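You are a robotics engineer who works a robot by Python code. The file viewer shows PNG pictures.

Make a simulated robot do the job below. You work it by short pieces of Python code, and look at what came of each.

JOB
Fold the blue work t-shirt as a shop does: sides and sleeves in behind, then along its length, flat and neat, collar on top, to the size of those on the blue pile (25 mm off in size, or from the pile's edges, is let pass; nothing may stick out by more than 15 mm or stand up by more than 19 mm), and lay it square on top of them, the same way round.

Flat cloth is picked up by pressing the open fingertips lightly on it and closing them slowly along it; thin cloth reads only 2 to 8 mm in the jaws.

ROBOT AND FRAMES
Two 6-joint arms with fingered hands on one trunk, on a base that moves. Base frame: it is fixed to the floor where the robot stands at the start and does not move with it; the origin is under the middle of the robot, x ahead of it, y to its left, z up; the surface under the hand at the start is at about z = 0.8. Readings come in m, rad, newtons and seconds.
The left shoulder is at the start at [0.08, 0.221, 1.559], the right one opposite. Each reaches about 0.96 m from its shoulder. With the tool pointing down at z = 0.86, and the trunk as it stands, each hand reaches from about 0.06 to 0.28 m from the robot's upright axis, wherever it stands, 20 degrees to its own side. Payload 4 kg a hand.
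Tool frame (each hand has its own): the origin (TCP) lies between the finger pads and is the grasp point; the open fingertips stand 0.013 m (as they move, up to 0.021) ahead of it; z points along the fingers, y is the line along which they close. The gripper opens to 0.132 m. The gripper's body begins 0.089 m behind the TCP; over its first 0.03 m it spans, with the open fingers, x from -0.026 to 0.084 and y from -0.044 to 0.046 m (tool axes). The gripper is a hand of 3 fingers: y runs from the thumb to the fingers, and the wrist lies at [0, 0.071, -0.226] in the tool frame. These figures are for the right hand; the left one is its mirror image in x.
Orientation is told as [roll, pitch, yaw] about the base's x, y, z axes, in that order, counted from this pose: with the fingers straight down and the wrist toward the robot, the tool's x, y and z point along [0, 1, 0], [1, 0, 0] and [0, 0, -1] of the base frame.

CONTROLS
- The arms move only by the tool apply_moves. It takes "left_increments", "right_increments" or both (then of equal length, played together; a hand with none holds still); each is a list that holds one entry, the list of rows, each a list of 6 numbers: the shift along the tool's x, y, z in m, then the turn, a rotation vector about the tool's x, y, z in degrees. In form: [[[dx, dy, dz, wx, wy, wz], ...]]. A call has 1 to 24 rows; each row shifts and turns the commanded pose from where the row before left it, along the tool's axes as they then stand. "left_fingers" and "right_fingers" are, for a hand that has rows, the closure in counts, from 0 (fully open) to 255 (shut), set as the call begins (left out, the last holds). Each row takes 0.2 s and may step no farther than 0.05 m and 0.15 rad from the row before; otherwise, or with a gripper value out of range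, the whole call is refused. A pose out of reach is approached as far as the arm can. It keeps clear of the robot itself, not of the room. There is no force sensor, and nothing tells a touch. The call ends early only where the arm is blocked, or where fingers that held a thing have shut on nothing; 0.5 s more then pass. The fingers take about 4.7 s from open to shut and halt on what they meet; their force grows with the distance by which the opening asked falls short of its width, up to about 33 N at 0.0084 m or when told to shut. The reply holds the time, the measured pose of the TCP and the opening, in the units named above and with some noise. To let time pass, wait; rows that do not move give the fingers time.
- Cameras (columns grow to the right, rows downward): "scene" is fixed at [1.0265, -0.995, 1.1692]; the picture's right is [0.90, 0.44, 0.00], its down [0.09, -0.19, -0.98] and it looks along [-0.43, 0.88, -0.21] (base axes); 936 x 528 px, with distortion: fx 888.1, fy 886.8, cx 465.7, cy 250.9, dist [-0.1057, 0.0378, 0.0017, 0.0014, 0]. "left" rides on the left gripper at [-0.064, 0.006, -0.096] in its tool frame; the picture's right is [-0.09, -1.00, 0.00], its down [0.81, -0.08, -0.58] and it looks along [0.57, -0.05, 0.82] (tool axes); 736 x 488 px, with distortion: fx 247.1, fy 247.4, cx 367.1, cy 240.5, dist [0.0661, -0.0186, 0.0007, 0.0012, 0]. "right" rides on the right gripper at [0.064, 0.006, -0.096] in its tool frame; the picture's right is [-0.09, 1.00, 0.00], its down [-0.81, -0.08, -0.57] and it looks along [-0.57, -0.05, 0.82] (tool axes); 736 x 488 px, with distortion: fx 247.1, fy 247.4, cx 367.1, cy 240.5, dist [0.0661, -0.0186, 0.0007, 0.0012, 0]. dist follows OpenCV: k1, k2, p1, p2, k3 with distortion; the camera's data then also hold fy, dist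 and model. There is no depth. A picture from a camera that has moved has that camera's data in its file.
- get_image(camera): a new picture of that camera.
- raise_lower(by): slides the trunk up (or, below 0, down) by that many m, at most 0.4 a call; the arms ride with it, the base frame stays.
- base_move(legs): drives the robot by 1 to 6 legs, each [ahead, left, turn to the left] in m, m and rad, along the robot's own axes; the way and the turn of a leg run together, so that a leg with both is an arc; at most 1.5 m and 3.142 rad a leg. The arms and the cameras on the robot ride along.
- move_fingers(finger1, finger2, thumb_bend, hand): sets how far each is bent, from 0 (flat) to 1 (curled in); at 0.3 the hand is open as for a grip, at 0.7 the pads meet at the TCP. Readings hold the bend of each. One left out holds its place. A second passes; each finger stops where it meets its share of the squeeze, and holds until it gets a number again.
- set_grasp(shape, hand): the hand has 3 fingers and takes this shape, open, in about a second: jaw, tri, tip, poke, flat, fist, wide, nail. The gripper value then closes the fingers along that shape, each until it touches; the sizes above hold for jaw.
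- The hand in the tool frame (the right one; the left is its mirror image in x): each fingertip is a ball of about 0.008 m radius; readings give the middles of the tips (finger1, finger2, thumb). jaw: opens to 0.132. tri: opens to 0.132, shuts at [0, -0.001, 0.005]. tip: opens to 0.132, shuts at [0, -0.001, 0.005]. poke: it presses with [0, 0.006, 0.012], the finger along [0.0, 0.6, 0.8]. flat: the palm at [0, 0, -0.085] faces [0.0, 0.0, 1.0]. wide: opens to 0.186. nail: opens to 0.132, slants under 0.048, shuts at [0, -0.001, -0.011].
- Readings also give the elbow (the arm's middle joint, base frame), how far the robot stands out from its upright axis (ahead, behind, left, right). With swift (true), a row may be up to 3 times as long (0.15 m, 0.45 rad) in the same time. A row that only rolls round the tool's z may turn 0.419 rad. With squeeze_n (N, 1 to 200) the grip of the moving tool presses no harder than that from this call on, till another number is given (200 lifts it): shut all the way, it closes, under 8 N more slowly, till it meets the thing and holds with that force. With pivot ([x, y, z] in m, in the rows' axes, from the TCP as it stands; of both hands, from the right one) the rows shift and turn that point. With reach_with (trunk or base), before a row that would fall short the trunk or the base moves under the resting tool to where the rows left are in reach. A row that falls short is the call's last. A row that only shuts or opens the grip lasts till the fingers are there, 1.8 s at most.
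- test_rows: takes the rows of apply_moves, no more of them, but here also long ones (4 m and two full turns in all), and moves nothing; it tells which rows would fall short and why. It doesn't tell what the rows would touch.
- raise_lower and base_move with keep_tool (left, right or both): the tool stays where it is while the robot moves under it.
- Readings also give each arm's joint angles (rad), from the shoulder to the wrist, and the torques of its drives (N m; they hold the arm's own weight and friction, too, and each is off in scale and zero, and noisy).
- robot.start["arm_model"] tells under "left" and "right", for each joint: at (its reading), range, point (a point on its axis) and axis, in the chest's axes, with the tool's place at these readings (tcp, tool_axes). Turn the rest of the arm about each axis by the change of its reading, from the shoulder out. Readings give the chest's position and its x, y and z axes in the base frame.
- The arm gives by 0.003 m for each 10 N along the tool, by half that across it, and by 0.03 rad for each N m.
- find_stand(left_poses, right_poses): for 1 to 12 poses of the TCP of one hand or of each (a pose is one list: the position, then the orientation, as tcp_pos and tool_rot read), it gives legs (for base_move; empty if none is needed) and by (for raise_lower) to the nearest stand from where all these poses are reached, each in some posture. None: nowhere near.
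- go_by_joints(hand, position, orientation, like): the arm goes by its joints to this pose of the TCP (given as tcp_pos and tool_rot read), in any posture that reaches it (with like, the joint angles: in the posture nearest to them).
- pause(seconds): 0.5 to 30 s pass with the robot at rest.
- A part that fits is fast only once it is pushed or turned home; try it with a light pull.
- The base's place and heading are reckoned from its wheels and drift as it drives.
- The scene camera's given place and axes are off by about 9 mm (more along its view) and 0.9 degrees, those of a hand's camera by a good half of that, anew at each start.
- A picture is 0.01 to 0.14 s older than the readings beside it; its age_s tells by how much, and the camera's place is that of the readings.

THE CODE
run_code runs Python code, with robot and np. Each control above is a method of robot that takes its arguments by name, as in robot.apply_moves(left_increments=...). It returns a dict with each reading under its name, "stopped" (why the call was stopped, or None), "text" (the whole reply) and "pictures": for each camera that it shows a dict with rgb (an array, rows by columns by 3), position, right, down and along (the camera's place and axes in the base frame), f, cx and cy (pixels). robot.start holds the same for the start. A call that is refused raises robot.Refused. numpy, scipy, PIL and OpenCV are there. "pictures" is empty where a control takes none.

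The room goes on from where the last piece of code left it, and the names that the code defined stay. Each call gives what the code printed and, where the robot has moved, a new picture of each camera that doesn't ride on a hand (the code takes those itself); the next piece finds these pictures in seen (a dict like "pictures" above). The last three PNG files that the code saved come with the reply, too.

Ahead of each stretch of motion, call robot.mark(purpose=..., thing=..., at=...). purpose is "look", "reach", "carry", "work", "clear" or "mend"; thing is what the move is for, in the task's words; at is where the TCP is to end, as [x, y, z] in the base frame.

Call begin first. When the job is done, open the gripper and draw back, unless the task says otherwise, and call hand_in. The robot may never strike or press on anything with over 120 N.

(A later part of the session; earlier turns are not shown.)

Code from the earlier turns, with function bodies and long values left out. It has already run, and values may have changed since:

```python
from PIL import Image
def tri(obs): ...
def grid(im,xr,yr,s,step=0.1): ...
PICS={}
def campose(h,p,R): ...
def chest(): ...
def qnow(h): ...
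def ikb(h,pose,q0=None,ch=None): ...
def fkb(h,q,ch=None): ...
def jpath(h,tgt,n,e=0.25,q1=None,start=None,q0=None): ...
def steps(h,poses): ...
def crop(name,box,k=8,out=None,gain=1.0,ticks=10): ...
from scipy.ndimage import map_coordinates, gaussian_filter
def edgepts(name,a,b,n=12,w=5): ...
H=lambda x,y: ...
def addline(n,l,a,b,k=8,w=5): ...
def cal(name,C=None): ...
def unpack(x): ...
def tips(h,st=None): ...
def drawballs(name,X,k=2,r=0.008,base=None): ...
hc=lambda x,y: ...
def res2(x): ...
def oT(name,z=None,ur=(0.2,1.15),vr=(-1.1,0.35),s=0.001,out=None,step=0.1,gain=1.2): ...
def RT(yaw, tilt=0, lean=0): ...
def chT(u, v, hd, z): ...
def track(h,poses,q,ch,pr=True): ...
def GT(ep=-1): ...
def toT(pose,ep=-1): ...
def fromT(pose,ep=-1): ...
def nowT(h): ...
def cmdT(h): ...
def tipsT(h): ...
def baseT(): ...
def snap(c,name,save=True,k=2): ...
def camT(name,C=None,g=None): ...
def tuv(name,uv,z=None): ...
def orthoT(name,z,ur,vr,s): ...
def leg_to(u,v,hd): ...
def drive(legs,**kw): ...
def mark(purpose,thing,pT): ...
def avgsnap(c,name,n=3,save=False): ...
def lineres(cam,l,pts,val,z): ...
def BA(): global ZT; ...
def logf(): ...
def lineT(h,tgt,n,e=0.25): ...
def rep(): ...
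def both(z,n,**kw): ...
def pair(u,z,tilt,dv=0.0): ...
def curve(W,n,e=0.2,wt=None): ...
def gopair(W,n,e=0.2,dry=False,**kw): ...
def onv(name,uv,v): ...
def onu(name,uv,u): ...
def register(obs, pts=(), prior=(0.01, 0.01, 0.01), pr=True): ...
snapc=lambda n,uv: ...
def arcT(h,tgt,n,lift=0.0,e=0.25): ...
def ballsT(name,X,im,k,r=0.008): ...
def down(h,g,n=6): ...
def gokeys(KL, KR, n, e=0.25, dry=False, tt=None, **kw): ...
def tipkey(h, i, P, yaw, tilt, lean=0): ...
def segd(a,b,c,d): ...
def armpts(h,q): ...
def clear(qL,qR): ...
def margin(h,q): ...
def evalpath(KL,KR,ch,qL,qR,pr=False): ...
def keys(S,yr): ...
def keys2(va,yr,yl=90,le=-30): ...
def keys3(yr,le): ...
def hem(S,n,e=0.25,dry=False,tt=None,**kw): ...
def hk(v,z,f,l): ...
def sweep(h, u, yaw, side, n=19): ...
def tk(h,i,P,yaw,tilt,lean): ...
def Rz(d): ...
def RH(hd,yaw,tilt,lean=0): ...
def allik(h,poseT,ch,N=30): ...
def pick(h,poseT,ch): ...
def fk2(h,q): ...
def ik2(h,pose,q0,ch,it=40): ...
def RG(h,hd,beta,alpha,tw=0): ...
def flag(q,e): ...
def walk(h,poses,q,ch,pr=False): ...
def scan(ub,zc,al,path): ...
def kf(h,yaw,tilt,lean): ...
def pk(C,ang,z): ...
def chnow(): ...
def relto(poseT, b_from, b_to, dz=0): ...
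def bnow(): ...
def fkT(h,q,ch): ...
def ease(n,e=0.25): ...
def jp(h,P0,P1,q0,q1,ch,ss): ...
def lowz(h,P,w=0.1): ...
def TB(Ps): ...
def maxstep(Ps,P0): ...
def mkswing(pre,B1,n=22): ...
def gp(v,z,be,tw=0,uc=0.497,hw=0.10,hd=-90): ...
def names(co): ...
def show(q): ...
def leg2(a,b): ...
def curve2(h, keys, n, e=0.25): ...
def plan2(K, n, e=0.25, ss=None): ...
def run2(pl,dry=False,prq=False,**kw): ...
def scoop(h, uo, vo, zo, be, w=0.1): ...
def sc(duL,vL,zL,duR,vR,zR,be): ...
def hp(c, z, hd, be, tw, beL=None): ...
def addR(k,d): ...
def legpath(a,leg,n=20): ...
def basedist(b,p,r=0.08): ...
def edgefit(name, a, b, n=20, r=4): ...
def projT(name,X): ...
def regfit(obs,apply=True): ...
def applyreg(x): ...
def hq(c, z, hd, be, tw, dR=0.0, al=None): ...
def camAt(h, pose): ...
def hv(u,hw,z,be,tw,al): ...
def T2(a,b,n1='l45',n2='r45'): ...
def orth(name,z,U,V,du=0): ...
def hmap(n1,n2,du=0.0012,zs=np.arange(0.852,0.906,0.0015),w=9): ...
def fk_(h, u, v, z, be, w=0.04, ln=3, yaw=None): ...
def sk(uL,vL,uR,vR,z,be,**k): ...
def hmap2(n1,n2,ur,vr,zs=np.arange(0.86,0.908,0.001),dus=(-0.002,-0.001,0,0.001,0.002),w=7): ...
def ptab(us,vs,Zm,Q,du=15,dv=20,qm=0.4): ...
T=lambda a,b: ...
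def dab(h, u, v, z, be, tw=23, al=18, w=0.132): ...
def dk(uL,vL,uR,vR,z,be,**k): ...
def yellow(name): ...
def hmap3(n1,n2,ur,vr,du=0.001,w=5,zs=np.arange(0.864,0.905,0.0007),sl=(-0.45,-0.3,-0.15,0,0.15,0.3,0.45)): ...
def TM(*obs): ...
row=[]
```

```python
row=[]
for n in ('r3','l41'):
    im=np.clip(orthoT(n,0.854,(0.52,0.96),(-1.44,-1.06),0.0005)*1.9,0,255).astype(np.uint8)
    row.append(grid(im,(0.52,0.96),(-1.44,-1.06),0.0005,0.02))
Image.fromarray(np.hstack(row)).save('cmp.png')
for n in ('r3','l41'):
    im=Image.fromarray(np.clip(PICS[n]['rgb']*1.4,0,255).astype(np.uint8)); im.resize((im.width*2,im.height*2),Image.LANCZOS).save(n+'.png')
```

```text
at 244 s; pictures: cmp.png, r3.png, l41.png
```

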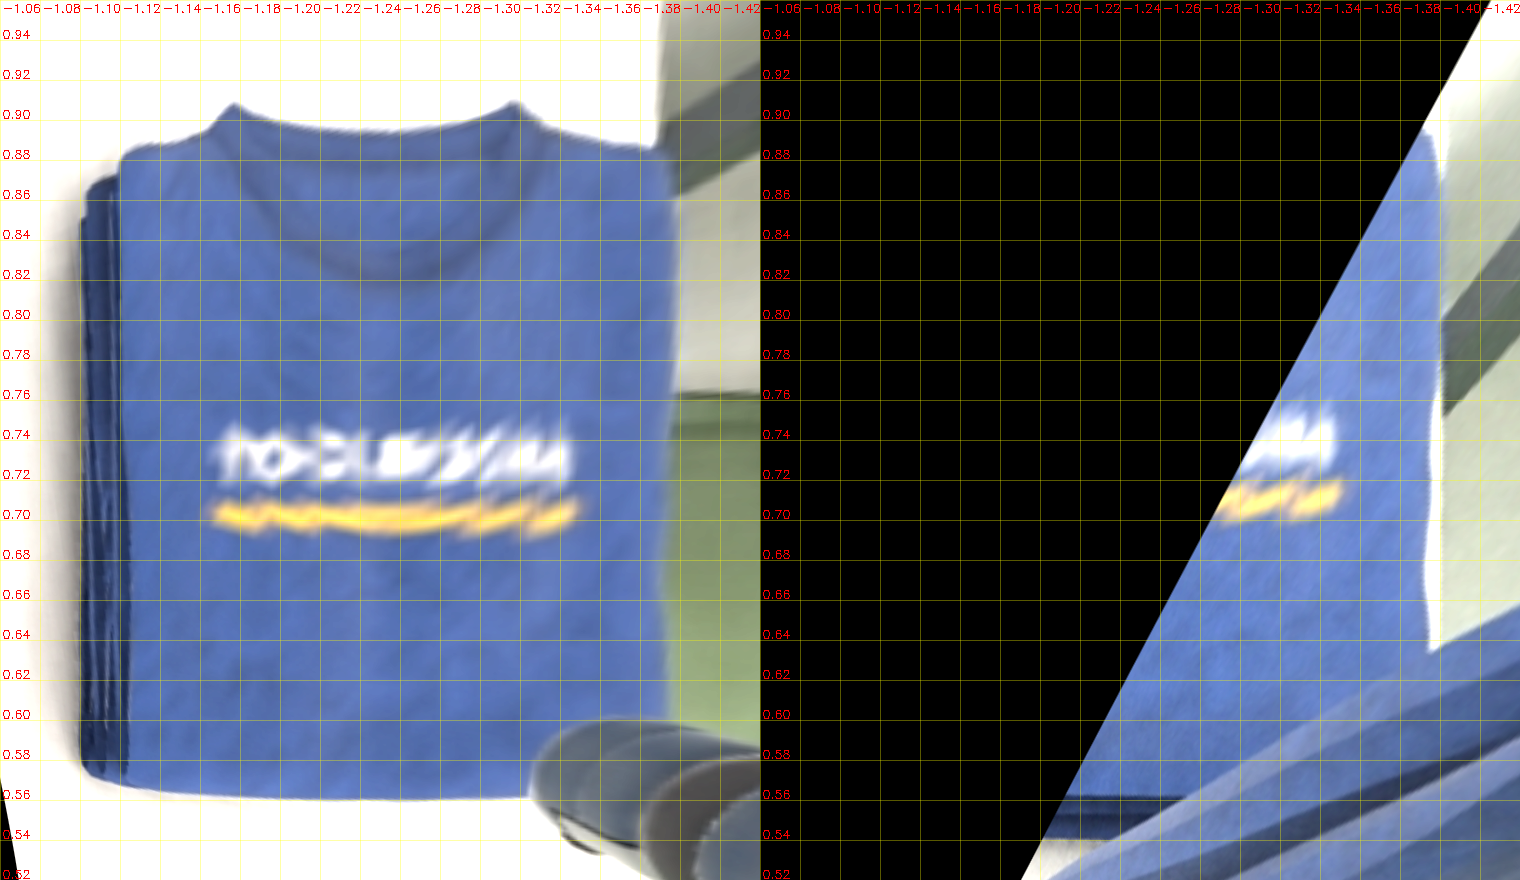

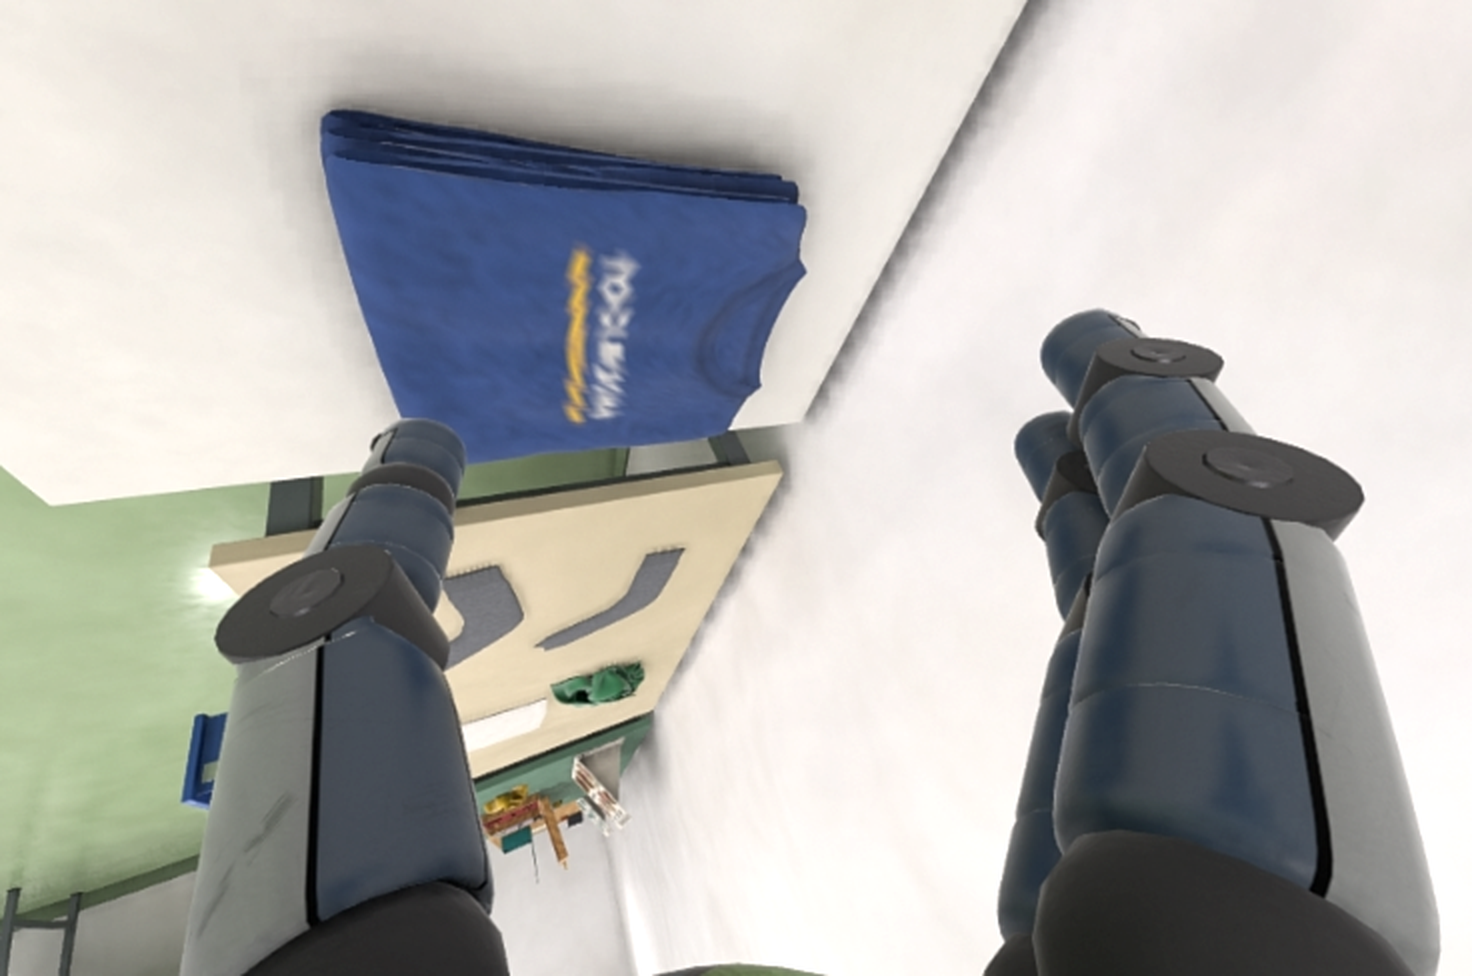

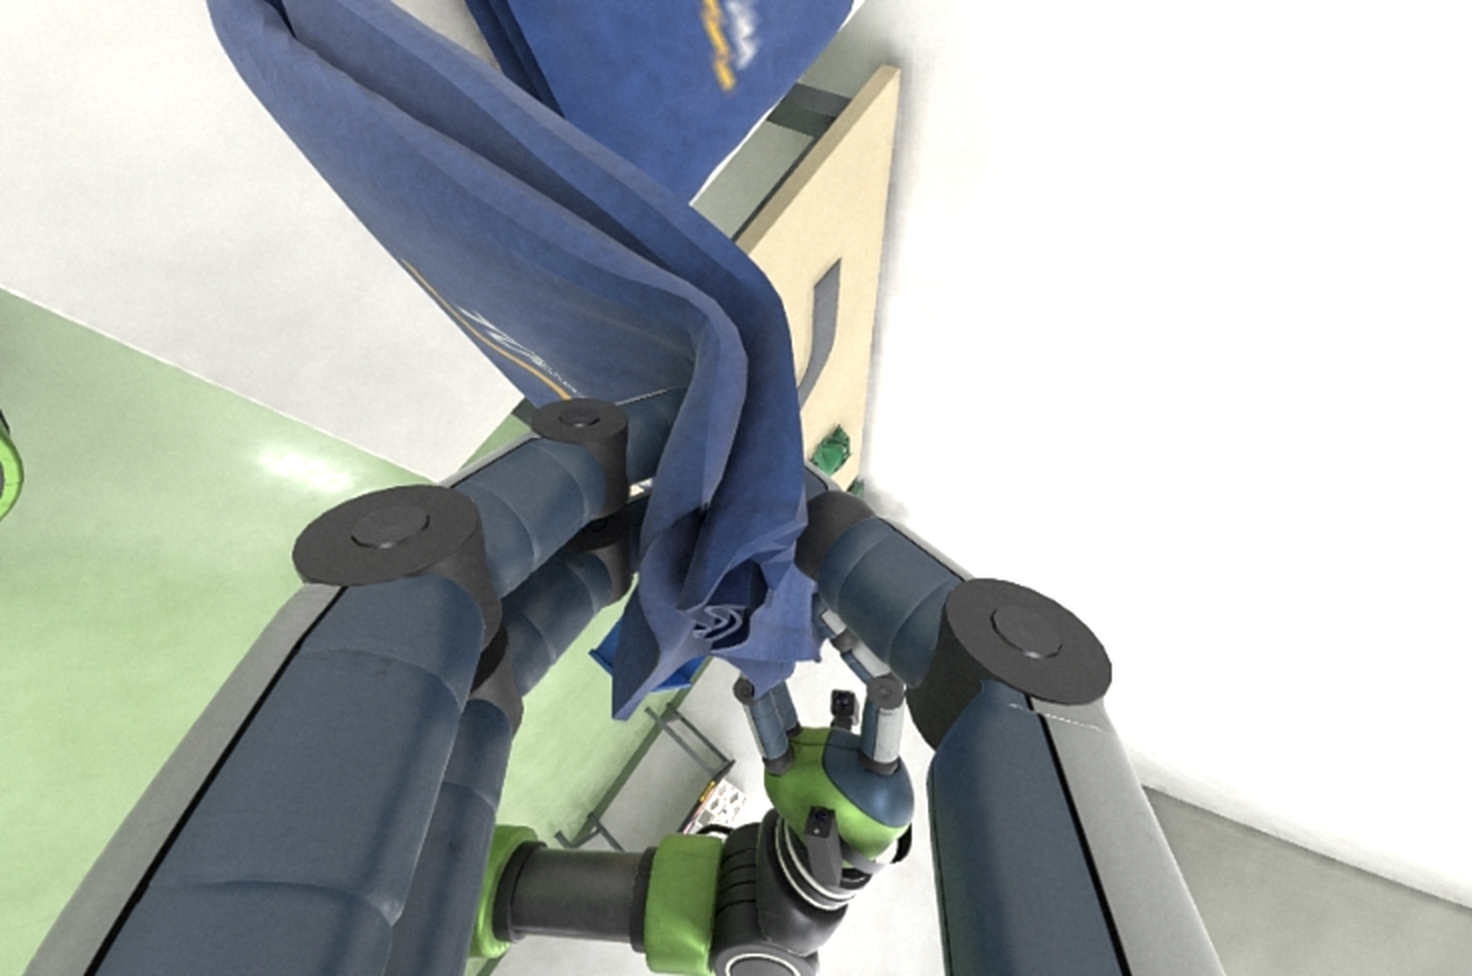

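```python
def flow(n1,n2,ur,vr,z=0.877,w=6,R=26,Rv=8,step=12):
    us=np.arange(ur[1],ur[0],-0.001); vs=np.arange(vr[1],vr[0],-0.001); V,U=np.meshgrid(vs,us)
    def hp(a): return np.clip(gaussian_filter(a,0.8)-gaussian_filter(a,3),-0.08,0.08)
    a=hp(orth(n1,z,U,V)); aa=gaussian_filter(a*a,w); best=np.full(a.shape,-1.);DU=np.zeros(a.shape);DV=DU.copy()
    for du in range(-4,R):
        for dv in range(-Rv,Rv+1):
            b=hp(orth(n2,z,U+du*0.001,V+dv*0.001)); c=gaussian_filter(a*b,w)/np.sqrt(aa*gaussian_filter(b*b,w)+1e-12)
            m=c>best; best[m]=c[m];DU[m]=du;DV[m]=dv
    print('      ',' '.join('%7.3f'%v for v in vs[::step]))
    for i in range(0,len(us),step): print('%.3f '%us[i],' '.join(('%4d,%2d'%(DU[i,j],DV[i,j]) if best[i,j]>0.55 else '      .') for j in range(0,len(vs),step)))
flow('r54','r55',(0.74,0.90),(-1.395,-1.25))
flow('l54','l55',(0.74,0.90),(-1.26,-1.115))
flow('r54','r56',(0.74,0.90),(-1.395,-1.25))
flow('l54','l56',(0.74,0.90),(-1.26,-1.115))
```

```text
-1.250  -1.262  -1.274  -1.286  -1.298  -1.310  -1.322  -1.334  -1.346  -1.358  -1.370  -1.382  -1.394
0.900     5,-3    6, 2    7, 1    4,-5    5,-7    5,-4    4, 1    4, 2       .    7, 1    2,-3    2,-1    4, 0
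0.888     2, 0    2, 0    3,-8    3,-4    5,-8    4,-3    3, 0    3, 0    2, 0    2,-8    2,-3    4,-1    6, 1
0.876     2, 0    2, 0    2,-3    2, 1    2, 1    3, 0    3, 0    5,-1    4,-1    4,-1    5,-1    6, 0    6, 0
0.864     2, 1    2, 1    2, 1    2, 1    3, 1    3, 1    7, 0    6,-1    8,-2       .       .    6,-1    5,-2
0.852     1,-6       .    2, 2    2, 1       .    3, 4    7, 0    7, 0       .   21, 1   22, 0   21, 0    6,-2
0.840     7,-4    7,-5    8, 5    8, 1    8, 0    8, 0    7, 0    7, 0   22, 1   22, 0   22, 0   22, 0   12,-2
0.828     8, 1    8,-1    9,-1    8, 1    8, 0    7, 1    7, 1       .   23, 0   22, 0   22, 0   21, 0    6,-8
0.816     8, 2    8, 1    8, 2    8, 1    7, 1    7, 1       .   23, 0   23, 0   22, 0   22, 0   22, 0       .
0.804     8, 2    8, 2    8, 2    8, 1       .       .       .       .   22, 0   22, 0   22, 0   23, 0   25,-2
0.792     8, 2    8, 2    8, 2       .   24, 0   23, 0       .       .   23, 0   22, 0   23, 0   25,-1   25,-1
0.780     9, 2       .       .   25,-1   25,-2   25,-3   24,-2   23,-1   21, 1   22, 0   23, 0   25,-1   25,-1
0.768        .   24, 0   24, 0   24,-1   25,-3   24,-1   24,-2   24,-1   21, 1   21, 1   25,-1   21, 2   18, 4
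0.756    19, 8   25,-2   25,-3   25,-3   24,-2   24,-1   24,-1   24,-1   24,-1   23, 0   21, 2   21, 2   21, 2
0.744    25,-3   25,-3   25,-3   25,-3   24,-2   24,-2   24,-1   24,-1   23, 0   24, 0   14, 7   14, 7   24, 0
        -1.115  -1.127  -1.139  -1.151  -1.163  -1.175  -1.187  -1.199  -1.211  -1.223  -1.235  -1.247  -1.259
0.900     5,-2    4, 1    3, 2    3, 1    2, 0    2, 0   -2,-5    4, 5    4, 6    3, 8    3, 2    2, 0    2,-1
0.888     4, 0    3, 3    3, 2    2, 2    3,-1    3,-1       .   -2,-8    2, 1    2, 1    2, 2    2, 0    2, 0
0.876     4,-1    5, 0    3, 5    2, 5    3,-1    5,-1       .       .    1,-2    2, 1    2, 1    1, 0    1, 0
0.864     4, 0    5, 0       .       .       .   10, 0       .       .    2,-1    2, 0    2, 0    1,-5    1,-1
0.852        .   16, 2   17, 2   17, 2   17, 2       .    5,-2       .    8,-1       .       .    1,-2   23,-8
0.840    19, 1   17, 2   18, 2   18, 2   17, 2   18, 4   10, 2   10, 2    9, 0    7,-2    7,-2    7,-2    9, 8
0.828    19, 1   18, 2   18, 2   19, 3   18, 2   18, 3       .   10, 3   10, 3    7,-2    8, 0    8, 1    8, 0
0.816    16, 1   16, 1   20, 2   19, 2   19, 2   18, 2   19, 3   10, 3   10, 4    9, 3    8, 1    8, 2    8, 2
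0.804    16, 1   16, 1   20, 2   20, 2   20, 2   19, 2   19, 3    4,-8   10, 4    9, 4    9, 4    8, 2    8, 2
0.792     5,-7   16, 1   19, 3   20, 2   20, 2   20, 2   19, 2   20, 3   22, 5       .    9, 4    9, 4    8, 3
0.780     5,-7   23, 6   19, 3   20, 2   21, 2   21, 2   20, 2   20, 3   20, 3   20, 3       .    9, 4    9, 4
0.768    12,-2   19, 3   15, 0   12,-2   21, 2   21, 2   22, 4   22, 4   20, 3   20, 3   21, 4       .    9, 4
0.756        .   15, 0   15, 0   11,-3    8,-5    8,-5   15,-8   21, 1   21, 2   21, 4   21, 4   22, 6       .
0.744        .   20, 2   11,-3   11,-3   11,-3   11,-3   12,-2   23, 2   19,-1   22, 3   22, 5   21, 5   21, 5
        -1.250  -1.262  -1.274  -1.286  -1.298  -1.310  -1.322  -1.334  -1.346  -1.358  -1.370  -1.382  -1.394
0.900        .       .       .   -4,-7   -4,-1   -4, 4   -3, 3   -4, 4   -4,-4   -2, 6   -2, 1   -1, 0   -1, 0
0.888        .       .       .   -4,-8       .   -1, 8    1, 2       .       .       .       .       .   -4, 1
0.876    -1, 4    1, 2    2, 1    2, 1    1, 2    1, 2    5, 0    6, 0    4, 1    3, 0    5, 4       .       .
0.864    -1, 4    0, 4    1, 1    1, 1    1, 2    1, 2    7, 1    6, 1    7, 0    7, 0    4,-2    7, 8       .
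0.852    -1, 6    0, 6    1, 3    1, 2    1, 2    1, 4    6, 1    5, 1    6, 1       .       .       .       .
0.840     5, 8    4, 7    4, 7    4, 3    6, 1    6, 1    6, 1    5, 1       .       .       .       .       .
0.828     6, 8    4, 3    4, 5    5, 2    6, 1    6, 1    5, 2    5, 2       .       .       .       .       .
0.816     4, 2    4, 2    4, 5    5, 2    6, 1    5, 2    5, 2       .       .       .       .       .       .
0.804     5, 1    5, 2    5, 2    5, 3    6, 2    5, 2       .       .       .       .       .       .    4,-1
0.792     6, 2    5, 2    5, 2    5, 2       .       .       .       .       .       .       .       .       .
0.780     6, 0    6, 1    6, 1       .       .       .       .       .       .       .       .       .       .
0.768     7, 0       .       .       .       .       .       .       .       .       .       .       .       .
0.756        .       .       .       .       .       .       .       .       .       .       .       .       .
0.744        .       .       .       .       .       .       .       .   24, 0       .       .       .       .
        -1.115  -1.127  -1.139  -1.151  -1.163  -1.175  -1.187  -1.199  -1.211  -1.223  -1.235  -1.247  -1.259
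0.900    -4,-7   -4,-8   -3,-8    7, 3    0,-2   -2, 0   -4,-7   -4,-8       .       .    0, 7    1, 7    2, 7
0.888    -4,-7       .       .       .    2,-3       .       .   -2,-8   -2,-7   -2,-6       .       .       .
0.876        .       .       .    0, 5    2,-3    3,-3       .   -1,-6   -2,-7   -1,-4   -1,-3    0,-2    1,-2
0.864     3,-2    3, 0       .       .    8,-2    7,-2    8,-2       .   -1,-4   -1,-4   -1,-4    0,-3    0,-2
0.852        .       .       .       .       .    7,-1    7,-1       .   -1,-7   -1,-5   -1,-5   -1,-6   23,-7
0.840     6,-1       .       .       .       .       .    7, 0    6, 0    2,-4    3,-3    3,-4    4,-6    4, 4
0.828    16, 1       .       .       .       .       .    8, 1    7, 1    6, 0    5, 0    5, 1    4,-2    4, 3
0.816        .       .       .       .       .       .       .    7, 1    7, 2    6, 1    5, 1    5, 1    5, 4
0.804        .       .       .       .       .       .       .       .    7, 3    7, 3    6, 2    6, 2    5, 1
0.792        .       .       .       .       .       .       .       .    8, 3    7, 3    7, 3    6, 2    5, 1
0.780        .       .       .       .       .       .       .       .       .       .    7, 3    7, 3    7, 3
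0.768        .       .       .       .       .       .       .       .       .       .       .    8, 3    7, 3
0.756        .       .       .       .       .       .       .       .       .       .       .       .       .
0.744        .       .       .       .   21,-8       .       .       .       .       .       .       .       .
at 244 s; pictures: none, as the robot has not moved
```

```python
c=chnow()
for args in [(0.56,0.15,1.045,14,23,20),(0.54,0.15,1.03,12,23,20),(0.54,0.15,1.03,18,23,20),(0.54,0.15,1.03,18,23,28),(0.52,0.16,1.02,22,23,25),(0.52,0.16,1.02,22,23,15),(0.55,0.16,1.0,20,20,22)]:
    k=hv(*args); pl=plan2([k],8); qL,qR=qnow('left'),qnow('right')
    for a,b in zip(pl['left'],pl['right']):
        qL,eL=ik2('left',a,qL,c); qR,eR=ik2('right',b,qR,c)
    p,R=k['left']; 
    print(args,flag(qL,eL),'|',flag(qR,eR),'camL',(p+R@np.array([-0.064,0.006,-0.096])).round(3),(R@np.array([0.57,-0.05,0.82])).round(2))
```

```text
(0.56, 0.15, 1.045, 14, 23, 20)  0.11  0.25  2.31  0.60 -1.73  3.06 ! |  0.05  0.25  2.31  0.56 -1.72  3.08 ! camL [ 0.573 -1.012  1.119] [-0.13 -0.77 -0.62]
(0.54, 0.15, 1.03, 12, 23, 20)  0.11  0.19  2.34  0.60 -1.74  3.06 ! |  0.05  0.20  2.34  0.56 -1.73  3.08 ! camL [ 0.556 -1.012  1.103] [-0.15 -0.77 -0.62]
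(0.54, 0.15, 1.03, 18, 23, 20)  0.12  0.13  2.39  0.61 -1.65  2.99 ! |  0.06  0.13  2.39  0.56 -1.63  3.02 ! camL [ 0.548 -1.012  1.104] [-0.08 -0.77 -0.63]
(0.54, 0.15, 1.03, 18, 23, 28)  0.19  0.15  2.33  0.77 -1.65  3.03 ! |  0.13  0.15  2.33  0.73 -1.63  3.05 ! camL [ 0.556 -1.004  1.093] [-0.15 -0.84 -0.53]
(0.52, 0.16, 1.02, 22, 23, 25)  0.22  0.03  2.42  0.75 -1.59  2.93   |  0.15  0.03  2.43  0.71 -1.56  2.96   camL [ 0.528 -0.997  1.088] [-0.08 -0.81 -0.57]
(0.52, 0.16, 1.02, 22, 23, 15)  0.11 -0.00  2.50  0.54 -1.54  2.89   |  0.04 -0.00  2.50  0.49 -1.53  2.93   camL [ 0.518 -1.008  1.101] [ 0.01 -0.72 -0.69]
(0.55, 0.16, 1.0, 20, 20, 22)  0.17  0.05  2.34  0.64 -1.51  2.94   |  0.10  0.06  2.34  0.60 -1.49  2.97   camL [ 0.553 -0.998  1.07 ] [-0.04 -0.8  -0.6 ]
at 244 s; pictures: none, as the robot has not moved
```

```python
k=hv(0.52,0.16,1.02,22,23,18); pl=plan2([k],9)
mark('clear','folded blue t-shirt on the pile',k['right'][0])
ok=run2(pl); print(ok); rep()
avgsnap('left','l59',5,True); avgsnap('right','r59',5,True)
row=[]
for n in ('l59','r59'):
    im=np.clip(orthoT(n,0.865,(0.52,0.95),(-1.44,-1.06),0.0005)*1.7,0,255).astype(np.uint8)
    row.append(grid(im,(0.52,0.95),(-1.44,-1.06),0.0005,0.02)); print(camT(n)['position'])
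Image.fromarray(np.hstack(row)).save('cmp.png')
```

```text
steps [(0.031, 0.012), (0.031, 0.012)]
every row is in reach
left fingertips at the last pose, as now bent (base frame): [[0.717, -0.873, 0.988], [0.712, -0.896, 0.991], [0.852, -0.905, 1.042]]
right fingertips at the last pose, as now bent (base frame): [[0.829, -1.253, 0.987], [0.812, -1.236, 0.991], [0.926, -1.152, 1.042]]
t 246.6 stopped None
True
left cmd [ 0.52 -1.09  1.02] now [ 0.5192 -1.0903  1.0199] w 0.1314 tipz [0.988  0.9912 1.0419] bend [0.3, 0.3, 0.26] tq [1.21, 6.93, -0.86, 5.2, 0.57, 0.6, 0.19]
right cmd [ 0.52 -1.41  1.02] now [ 0.5192 -1.4096  1.0196] w 0.1314 tipz [0.9875 0.9913 1.0421] bend [0.3, 0.3, 0.3] tq [-1.14, 12.43, -1.54, 9.47, 0.33, 0.83, -0.05]
[ 0.5235 -1.0135  1.0897]
[ 0.5161 -1.4887  1.0982]
at 247 s; pictures: scene, l59.png, r59.png, cmp.png
```

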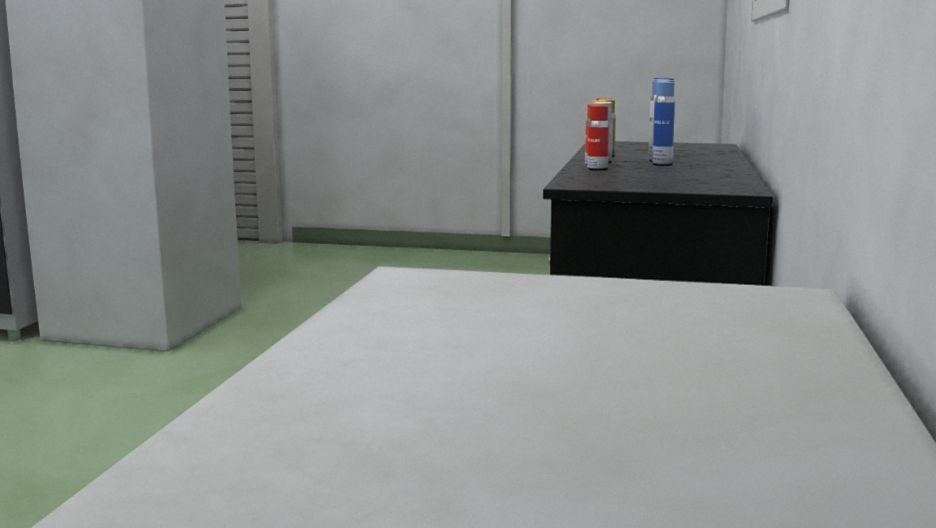

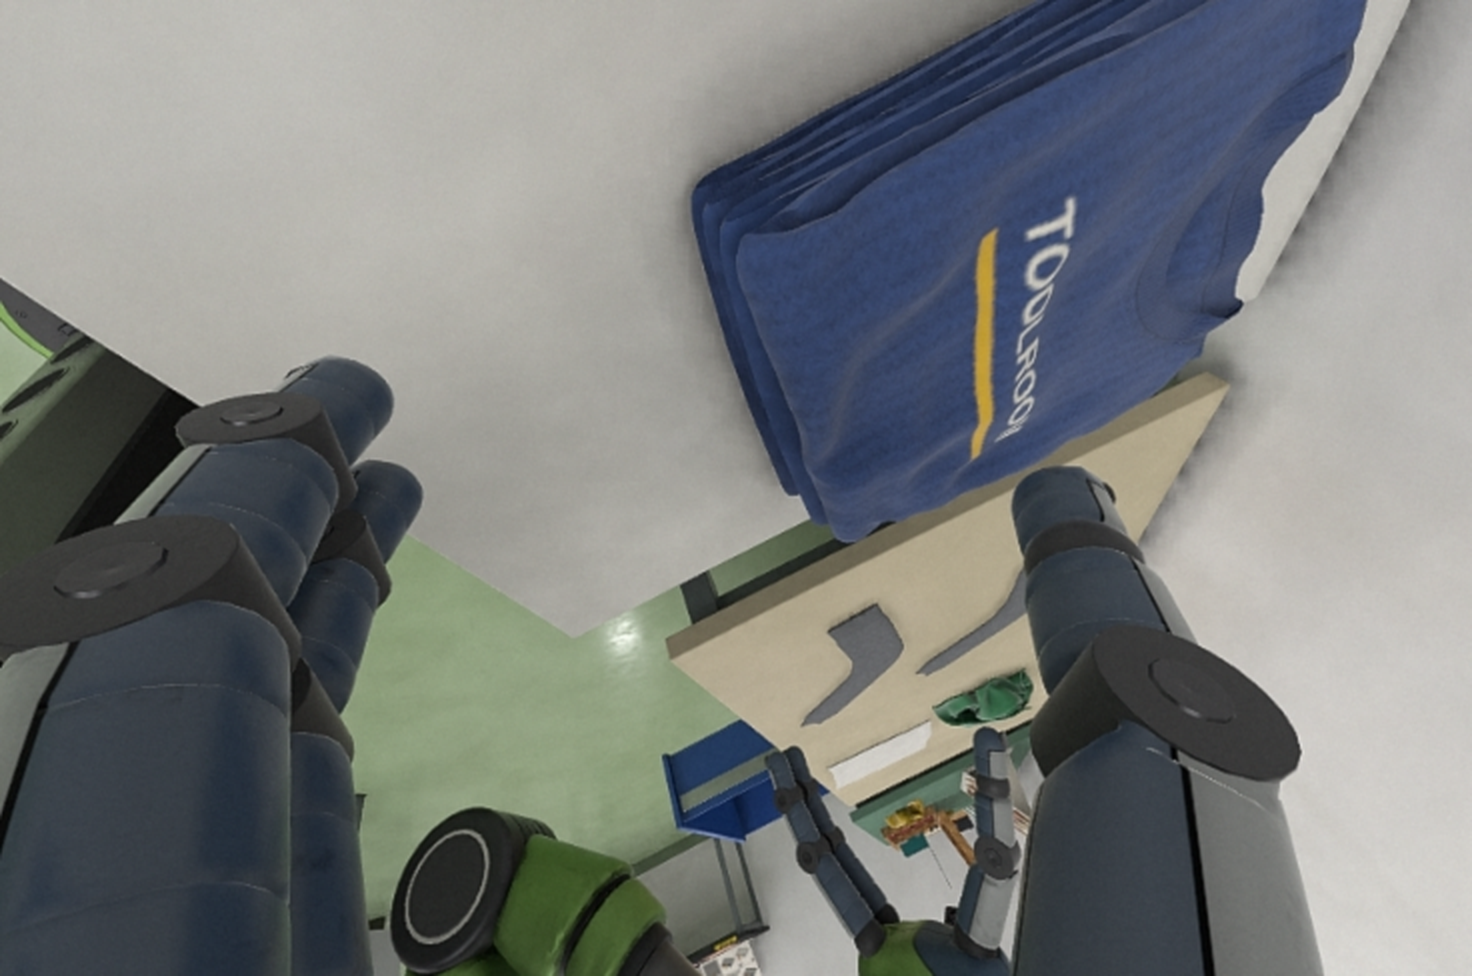

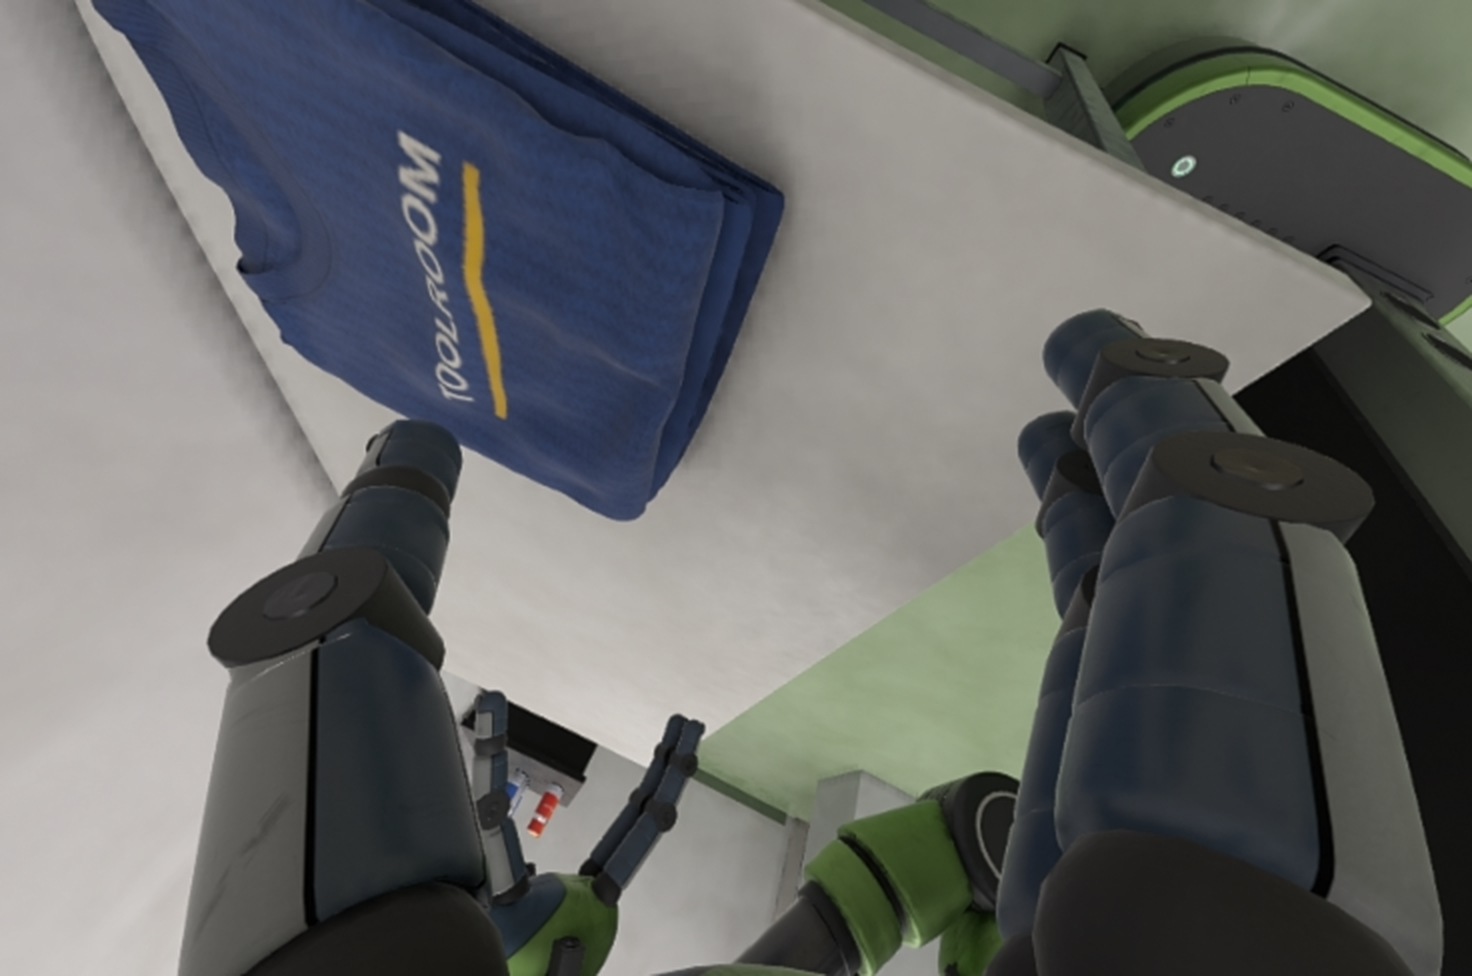

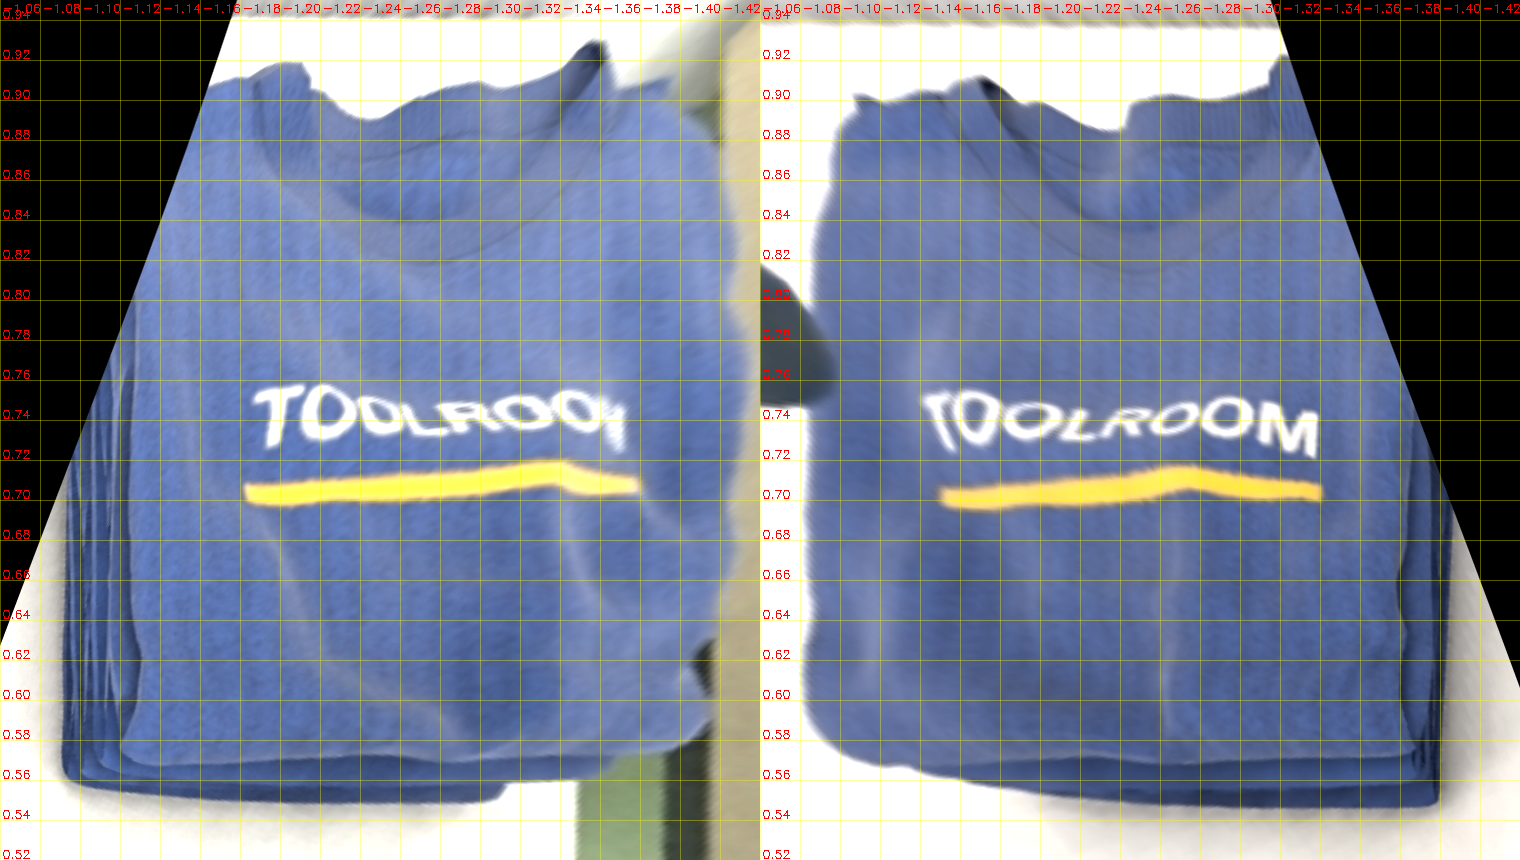

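```python
print('pile L',TM(('l56',(731,183)),('r56',(661,424)),('l58',(963,140)),('r58',(520,335)),('l55',(625,333)),('r55',(718,539))))
print('pile R',TM(('l56',(803,423)),('l58',(955,353)),('l55',(753,551)),('r55',(826,341))))
print('low L',TM(('l56',(703,150)),('l55',(587,290)),('r55',(732,529))))
print('mine R',TM(('r58',(490,132)),('r56',(713,222)),('r57',(567,251))))
print('mine L',TM(('l58',(963,190)),('l56',(733,241)),('l57',(881,296))))
row=[]
for n,z in (('l59',0.868),('r59',0.868)):
    im=np.clip(orthoT(n,z,(0.54,0.66),(-1.42,-1.09),0.00025)*2.2,0,255).astype(np.uint8)
    row.append(grid(im,(0.54,0.66),(-1.42,-1.09),0.00025,0.01))
Image.fromarray(np.vstack(row)).save('cmp.png')
us,vs,Zm,Q=hmap3('l59','r59',(0.57,0.80),(-1.39,-1.12))
ptab(us,vs,Zm,Q,10,10,0.3)
```

```text
pile L ([0.9181, -1.1759, 0.8424], [1.8, 2.2, 1.7, 2.4, 1.9, 1.2])
pile R ([0.92, -1.3216, 0.8437], [0.4, 1.5, 1.1, 1.3])
low L ([0.9182, -1.1667, 0.824], [1.2, 1.2, 2.4])
mine R ([0.9054, -1.3316, 0.8742], [0.4, 0.5, 0.1])
mine L ([0.9007, -1.1805, 0.8767], [0.6, 0.2, 0.5])
       -1.12 -1.13 -1.14 -1.15 -1.16 -1.17 -1.18 -1.19 -1.20 -1.21 -1.22 -1.23 -1.24 -1.25 -1.26 -1.27 -1.28 -1.29 -1.30 -1.31 -1.32 -1.33 -1.34 -1.35 -1.36 -1.37 -1.38
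0.800     36    37    23    33    32    30    30    30    30    30    29    29    28    27    18    18    18    19    18    18    35    36    30    20    44    35     .
0.790     35    37    23    33    32    30    30    30    35    30    30    29     .    28     .    18     .    19     .    35    35    36    36    38    35    35     .
0.780      .     .    23    34    32    31    30     .    30    30    30    30    30     .    13     .    34    25    35    30    35    30    30    44    35    34    32
0.770      .     .    23    34    32     .    36    32     .     .    30    30    31    26    13    20     .    20    35    30    35    30    30    44    35    33    31
0.760      .    30    29    34    28    32    26    28    37    32    31    30    30    25    18    20    21    21    35    35    35    35    30    44    45    36    38
0.750      .    29    29    33     .    31    30    29    35     .    31    31    30     .    16    23    21    21    23    23    35    35     .    44    40    37    38
0.740      .    28    25    33    29    31    33    29    35    35    32    33    31    30    16    31    30    21    34    23    35    35    32    26    46    37     .
0.730      .     .     .    34    29    31    33    29    35    36    30    34    35    21    16    31    31    21    34    23    35    35    33    26    26    31     .
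0.720      .    12    26    34    28    31    32    23    35    36    24    35    35    21    21    30    31    21    34     .    35    35    32    26    26    37    41
0.710      .    12    26    33    27     .    22    23    23    24    24    35    19    21    24    30    31    32    37    37    35    35    30    26    26    37    41
0.700      .    32    27    34    26    26    25    23    23    24    24    26    23    23    25    30    31    31    37    37    35    33    30    28    31    32    41
0.690      .    39     .    34    26    26    26    24    23    24    25    26    25    25    25    29    31    32    37    37    35    33    30    29    31     .    40
0.680     35    39     .     .     .    26    26    24    23    25    26    26    25    25    26    28    31    32    37    37    35    31    30    29     .    37    39
0.670     35    39    20    35     .    26    28    24    24    25    26    26    25    25    26    28    30    34    37    37    37    31    31     .    29     .    39
0.660     35    18    19    35    25     .     .     .    25    25    26    27    26    25    26    28    35    34    37    41    42    29    31    34    29    30    40
0.650     34    18    44    36    32    37    37     .     .    25    27    27    27     .    28    29     .     .    32     .     .    29    31    27    28    29     .
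0.640     33    38    44     .    32    39    37    28     .    26    27    27    27    27    28    30    31    32    32    35     .    19     .    33    34    22     .
0.630     33    38    32     .    32    39    38     .    28    27    26    26    26    26     .    30     .     .    38    37     .    35    34    33     .     .     .
0.620     33    38    32    36    32    39    39     .    28    27    25    25    23    23     .    26    28    30    38    37    35    35    33    32     .    30    30
0.610     35    19    21    37    32    39    39     .     .     .    20    24    23    23    23    29    28     .    47     .    35    34    32    32    33    29    24
0.600     36    41    21     .     .    39    40    22    13    46     .     .    24     .    41    28    31    31     .    35    14    16    17    16     .    24    25
0.590     37    42    41    37    37    39    40    41    12    12    14    14    15     .     .    37    46     .    49     .    14    15    16    16    17    17    50
0.580     16     .     .    37     .     .     .    18    11    11    14    15    19    23    21     .     .     .    12    10    13    13    10    10    12    16    15
0.570     17     .    21    23     .     .    17    19    11    11    14    15    19    23    21    21     .    16    13    12    13    13    13    14    13    15    15
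at 247 s; pictures: cmp.png
```

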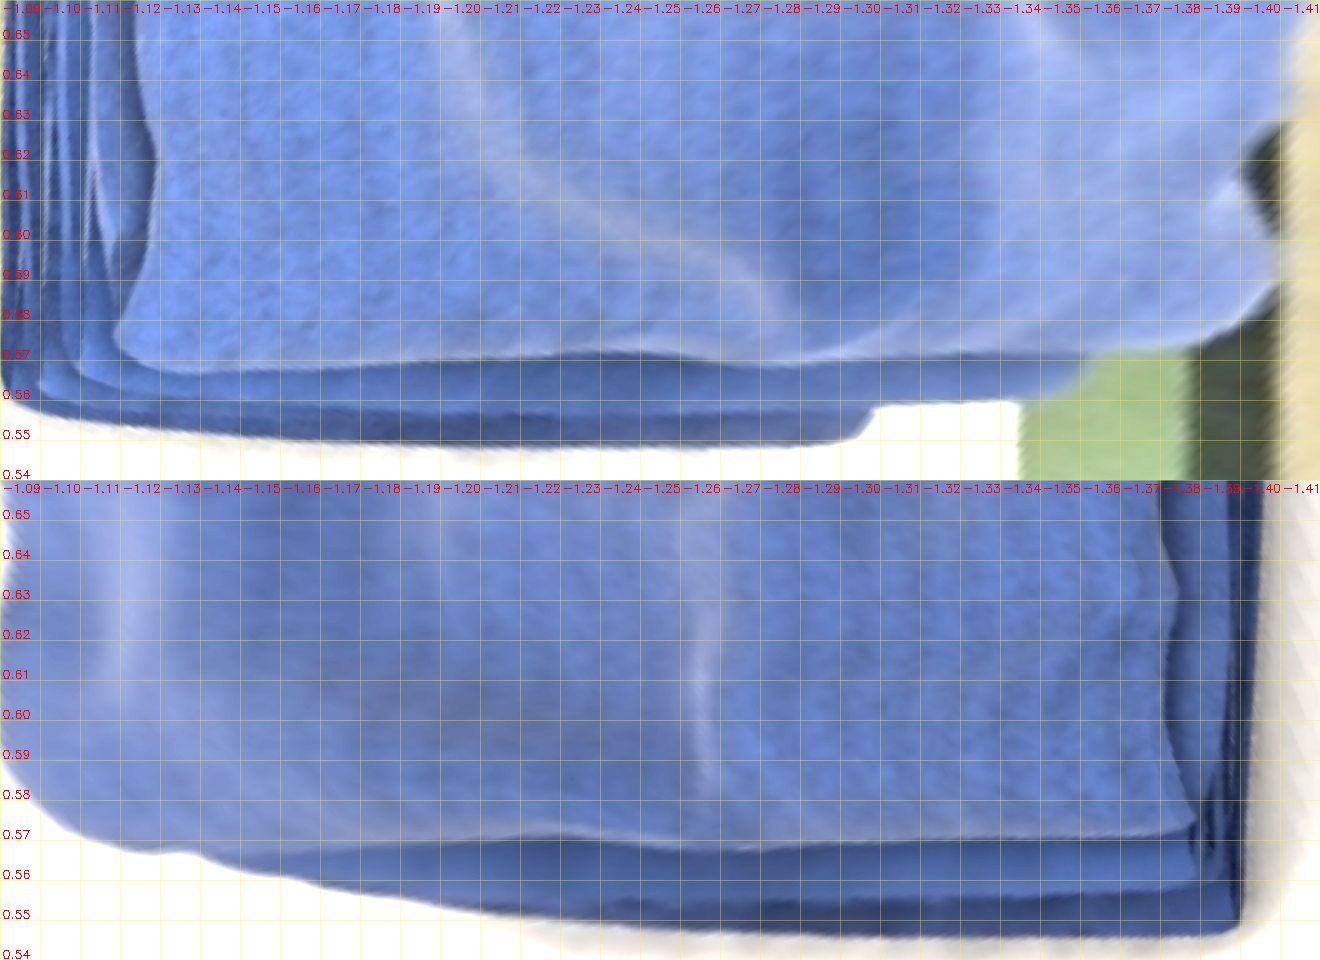

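```python
c=chnow()
def tipsof(h,pose):
    s=1 if h=='right' else -1
    T=np.array([[s*0.012,0.074,0.005],[-s*0.012,0.074,0.005],[0,-0.075,0.004]])
    return (pose[0]+T@pose[1].T).round(3)
for kw in (dict(),dict(tw=15),dict(tw=12,al=15),dict(tw=10,al=12)):
    try:
        k=dk(0.60,-1.168,0.603,-1.312,0.877,24,**kw)
        pl=plan2([k],8); qL,qR=qnow('left'),qnow('right')
        for a,b in zip(pl['left'],pl['right']):
            qL,eL=ik2('left',a,qL,c); qR,eR=ik2('right',b,qR,c)
        print(kw,flag(qL,eL),'|',flag(qR,eR)); print(k['left'][0].round(3),tipsof('left',k['left']).tolist()); print(k['right'][0].round(3),tipsof('right',k['right']).tolist())
        for h in k: print('  body',(k[h][0]+k[h][1]@np.array([0,0,-0.11])).round(3),'wrist',(k[h][0]+k[h][1]@np.array([0,0.071,-0.226])).round(3))
    except Exception as e: print(kw,e)
```

```text
{} -0.15  0.15  1.90  0.41 -1.04  2.88   | -0.25  0.19  1.86  0.33 -1.00  2.96  
[ 0.661 -1.195  0.911] [[0.606, -1.157, 0.877], [0.594, -1.179, 0.88], [0.725, -1.226, 0.935]]
[ 0.664 -1.285  0.911] [[0.609, -1.323, 0.877], [0.597, -1.301, 0.88], [0.728, -1.254, 0.935]]
  body [ 0.63  -1.164  1.012] wrist [ 0.539 -1.103  1.092]
  body [ 0.633 -1.316  1.012] wrist [ 0.542 -1.377  1.092]
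{'tw': 15} -0.15  0.13  1.92  0.33 -0.98  3.02 ! | -0.24  0.16  1.88  0.24 -0.95  3.11 !
[ 0.664 -1.186  0.913] [[0.604, -1.157, 0.877], [0.596, -1.179, 0.881], [0.731, -1.206, 0.939]]
[ 0.667 -1.294  0.913] [[0.607, -1.323, 0.877], [0.599, -1.301, 0.881], [0.734, -1.274, 0.939]]
  body [ 0.629 -1.153  1.012] wrist [ 0.53  -1.1    1.089]
  body [ 0.632 -1.327  1.012] wrist [ 0.533 -1.38   1.089]
{'tw': 12, 'al': 15} -0.18  0.12  1.94  0.21 -0.96  3.11 ! | -0.27  0.15  1.89  0.12 -0.93  3.20 !
[ 0.664 -1.182  0.913] [[0.603, -1.157, 0.877], [0.597, -1.179, 0.881], [0.733, -1.199, 0.939]]
[ 0.667 -1.298  0.913] [[0.606, -1.323, 0.877], [0.6, -1.301, 0.881], [0.736, -1.281, 0.939]]
  body [ 0.627 -1.154  1.012] wrist [ 0.523 -1.11   1.089]
  body [ 0.63  -1.326  1.012] wrist [ 0.526 -1.37   1.089]
{'tw': 10, 'al': 12} -0.21  0.11  1.95  0.10 -0.95  3.18 ! | -0.30  0.15  1.90  0.01 -0.93  3.27 !
[ 0.665 -1.18   0.913] [[0.603, -1.156, 0.877], [0.597, -1.18, 0.88], [0.734, -1.194, 0.939]]
[ 0.668 -1.3    0.913] [[0.606, -1.324, 0.877], [0.6, -1.3, 0.88], [0.737, -1.286, 0.939]]
  body [ 0.625 -1.157  1.013] wrist [ 0.518 -1.121  1.089]
  body [ 0.628 -1.323  1.013] wrist [ 0.521 -1.359  1.089]
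at 247 s; pictures: none, as the robot has not moved
```

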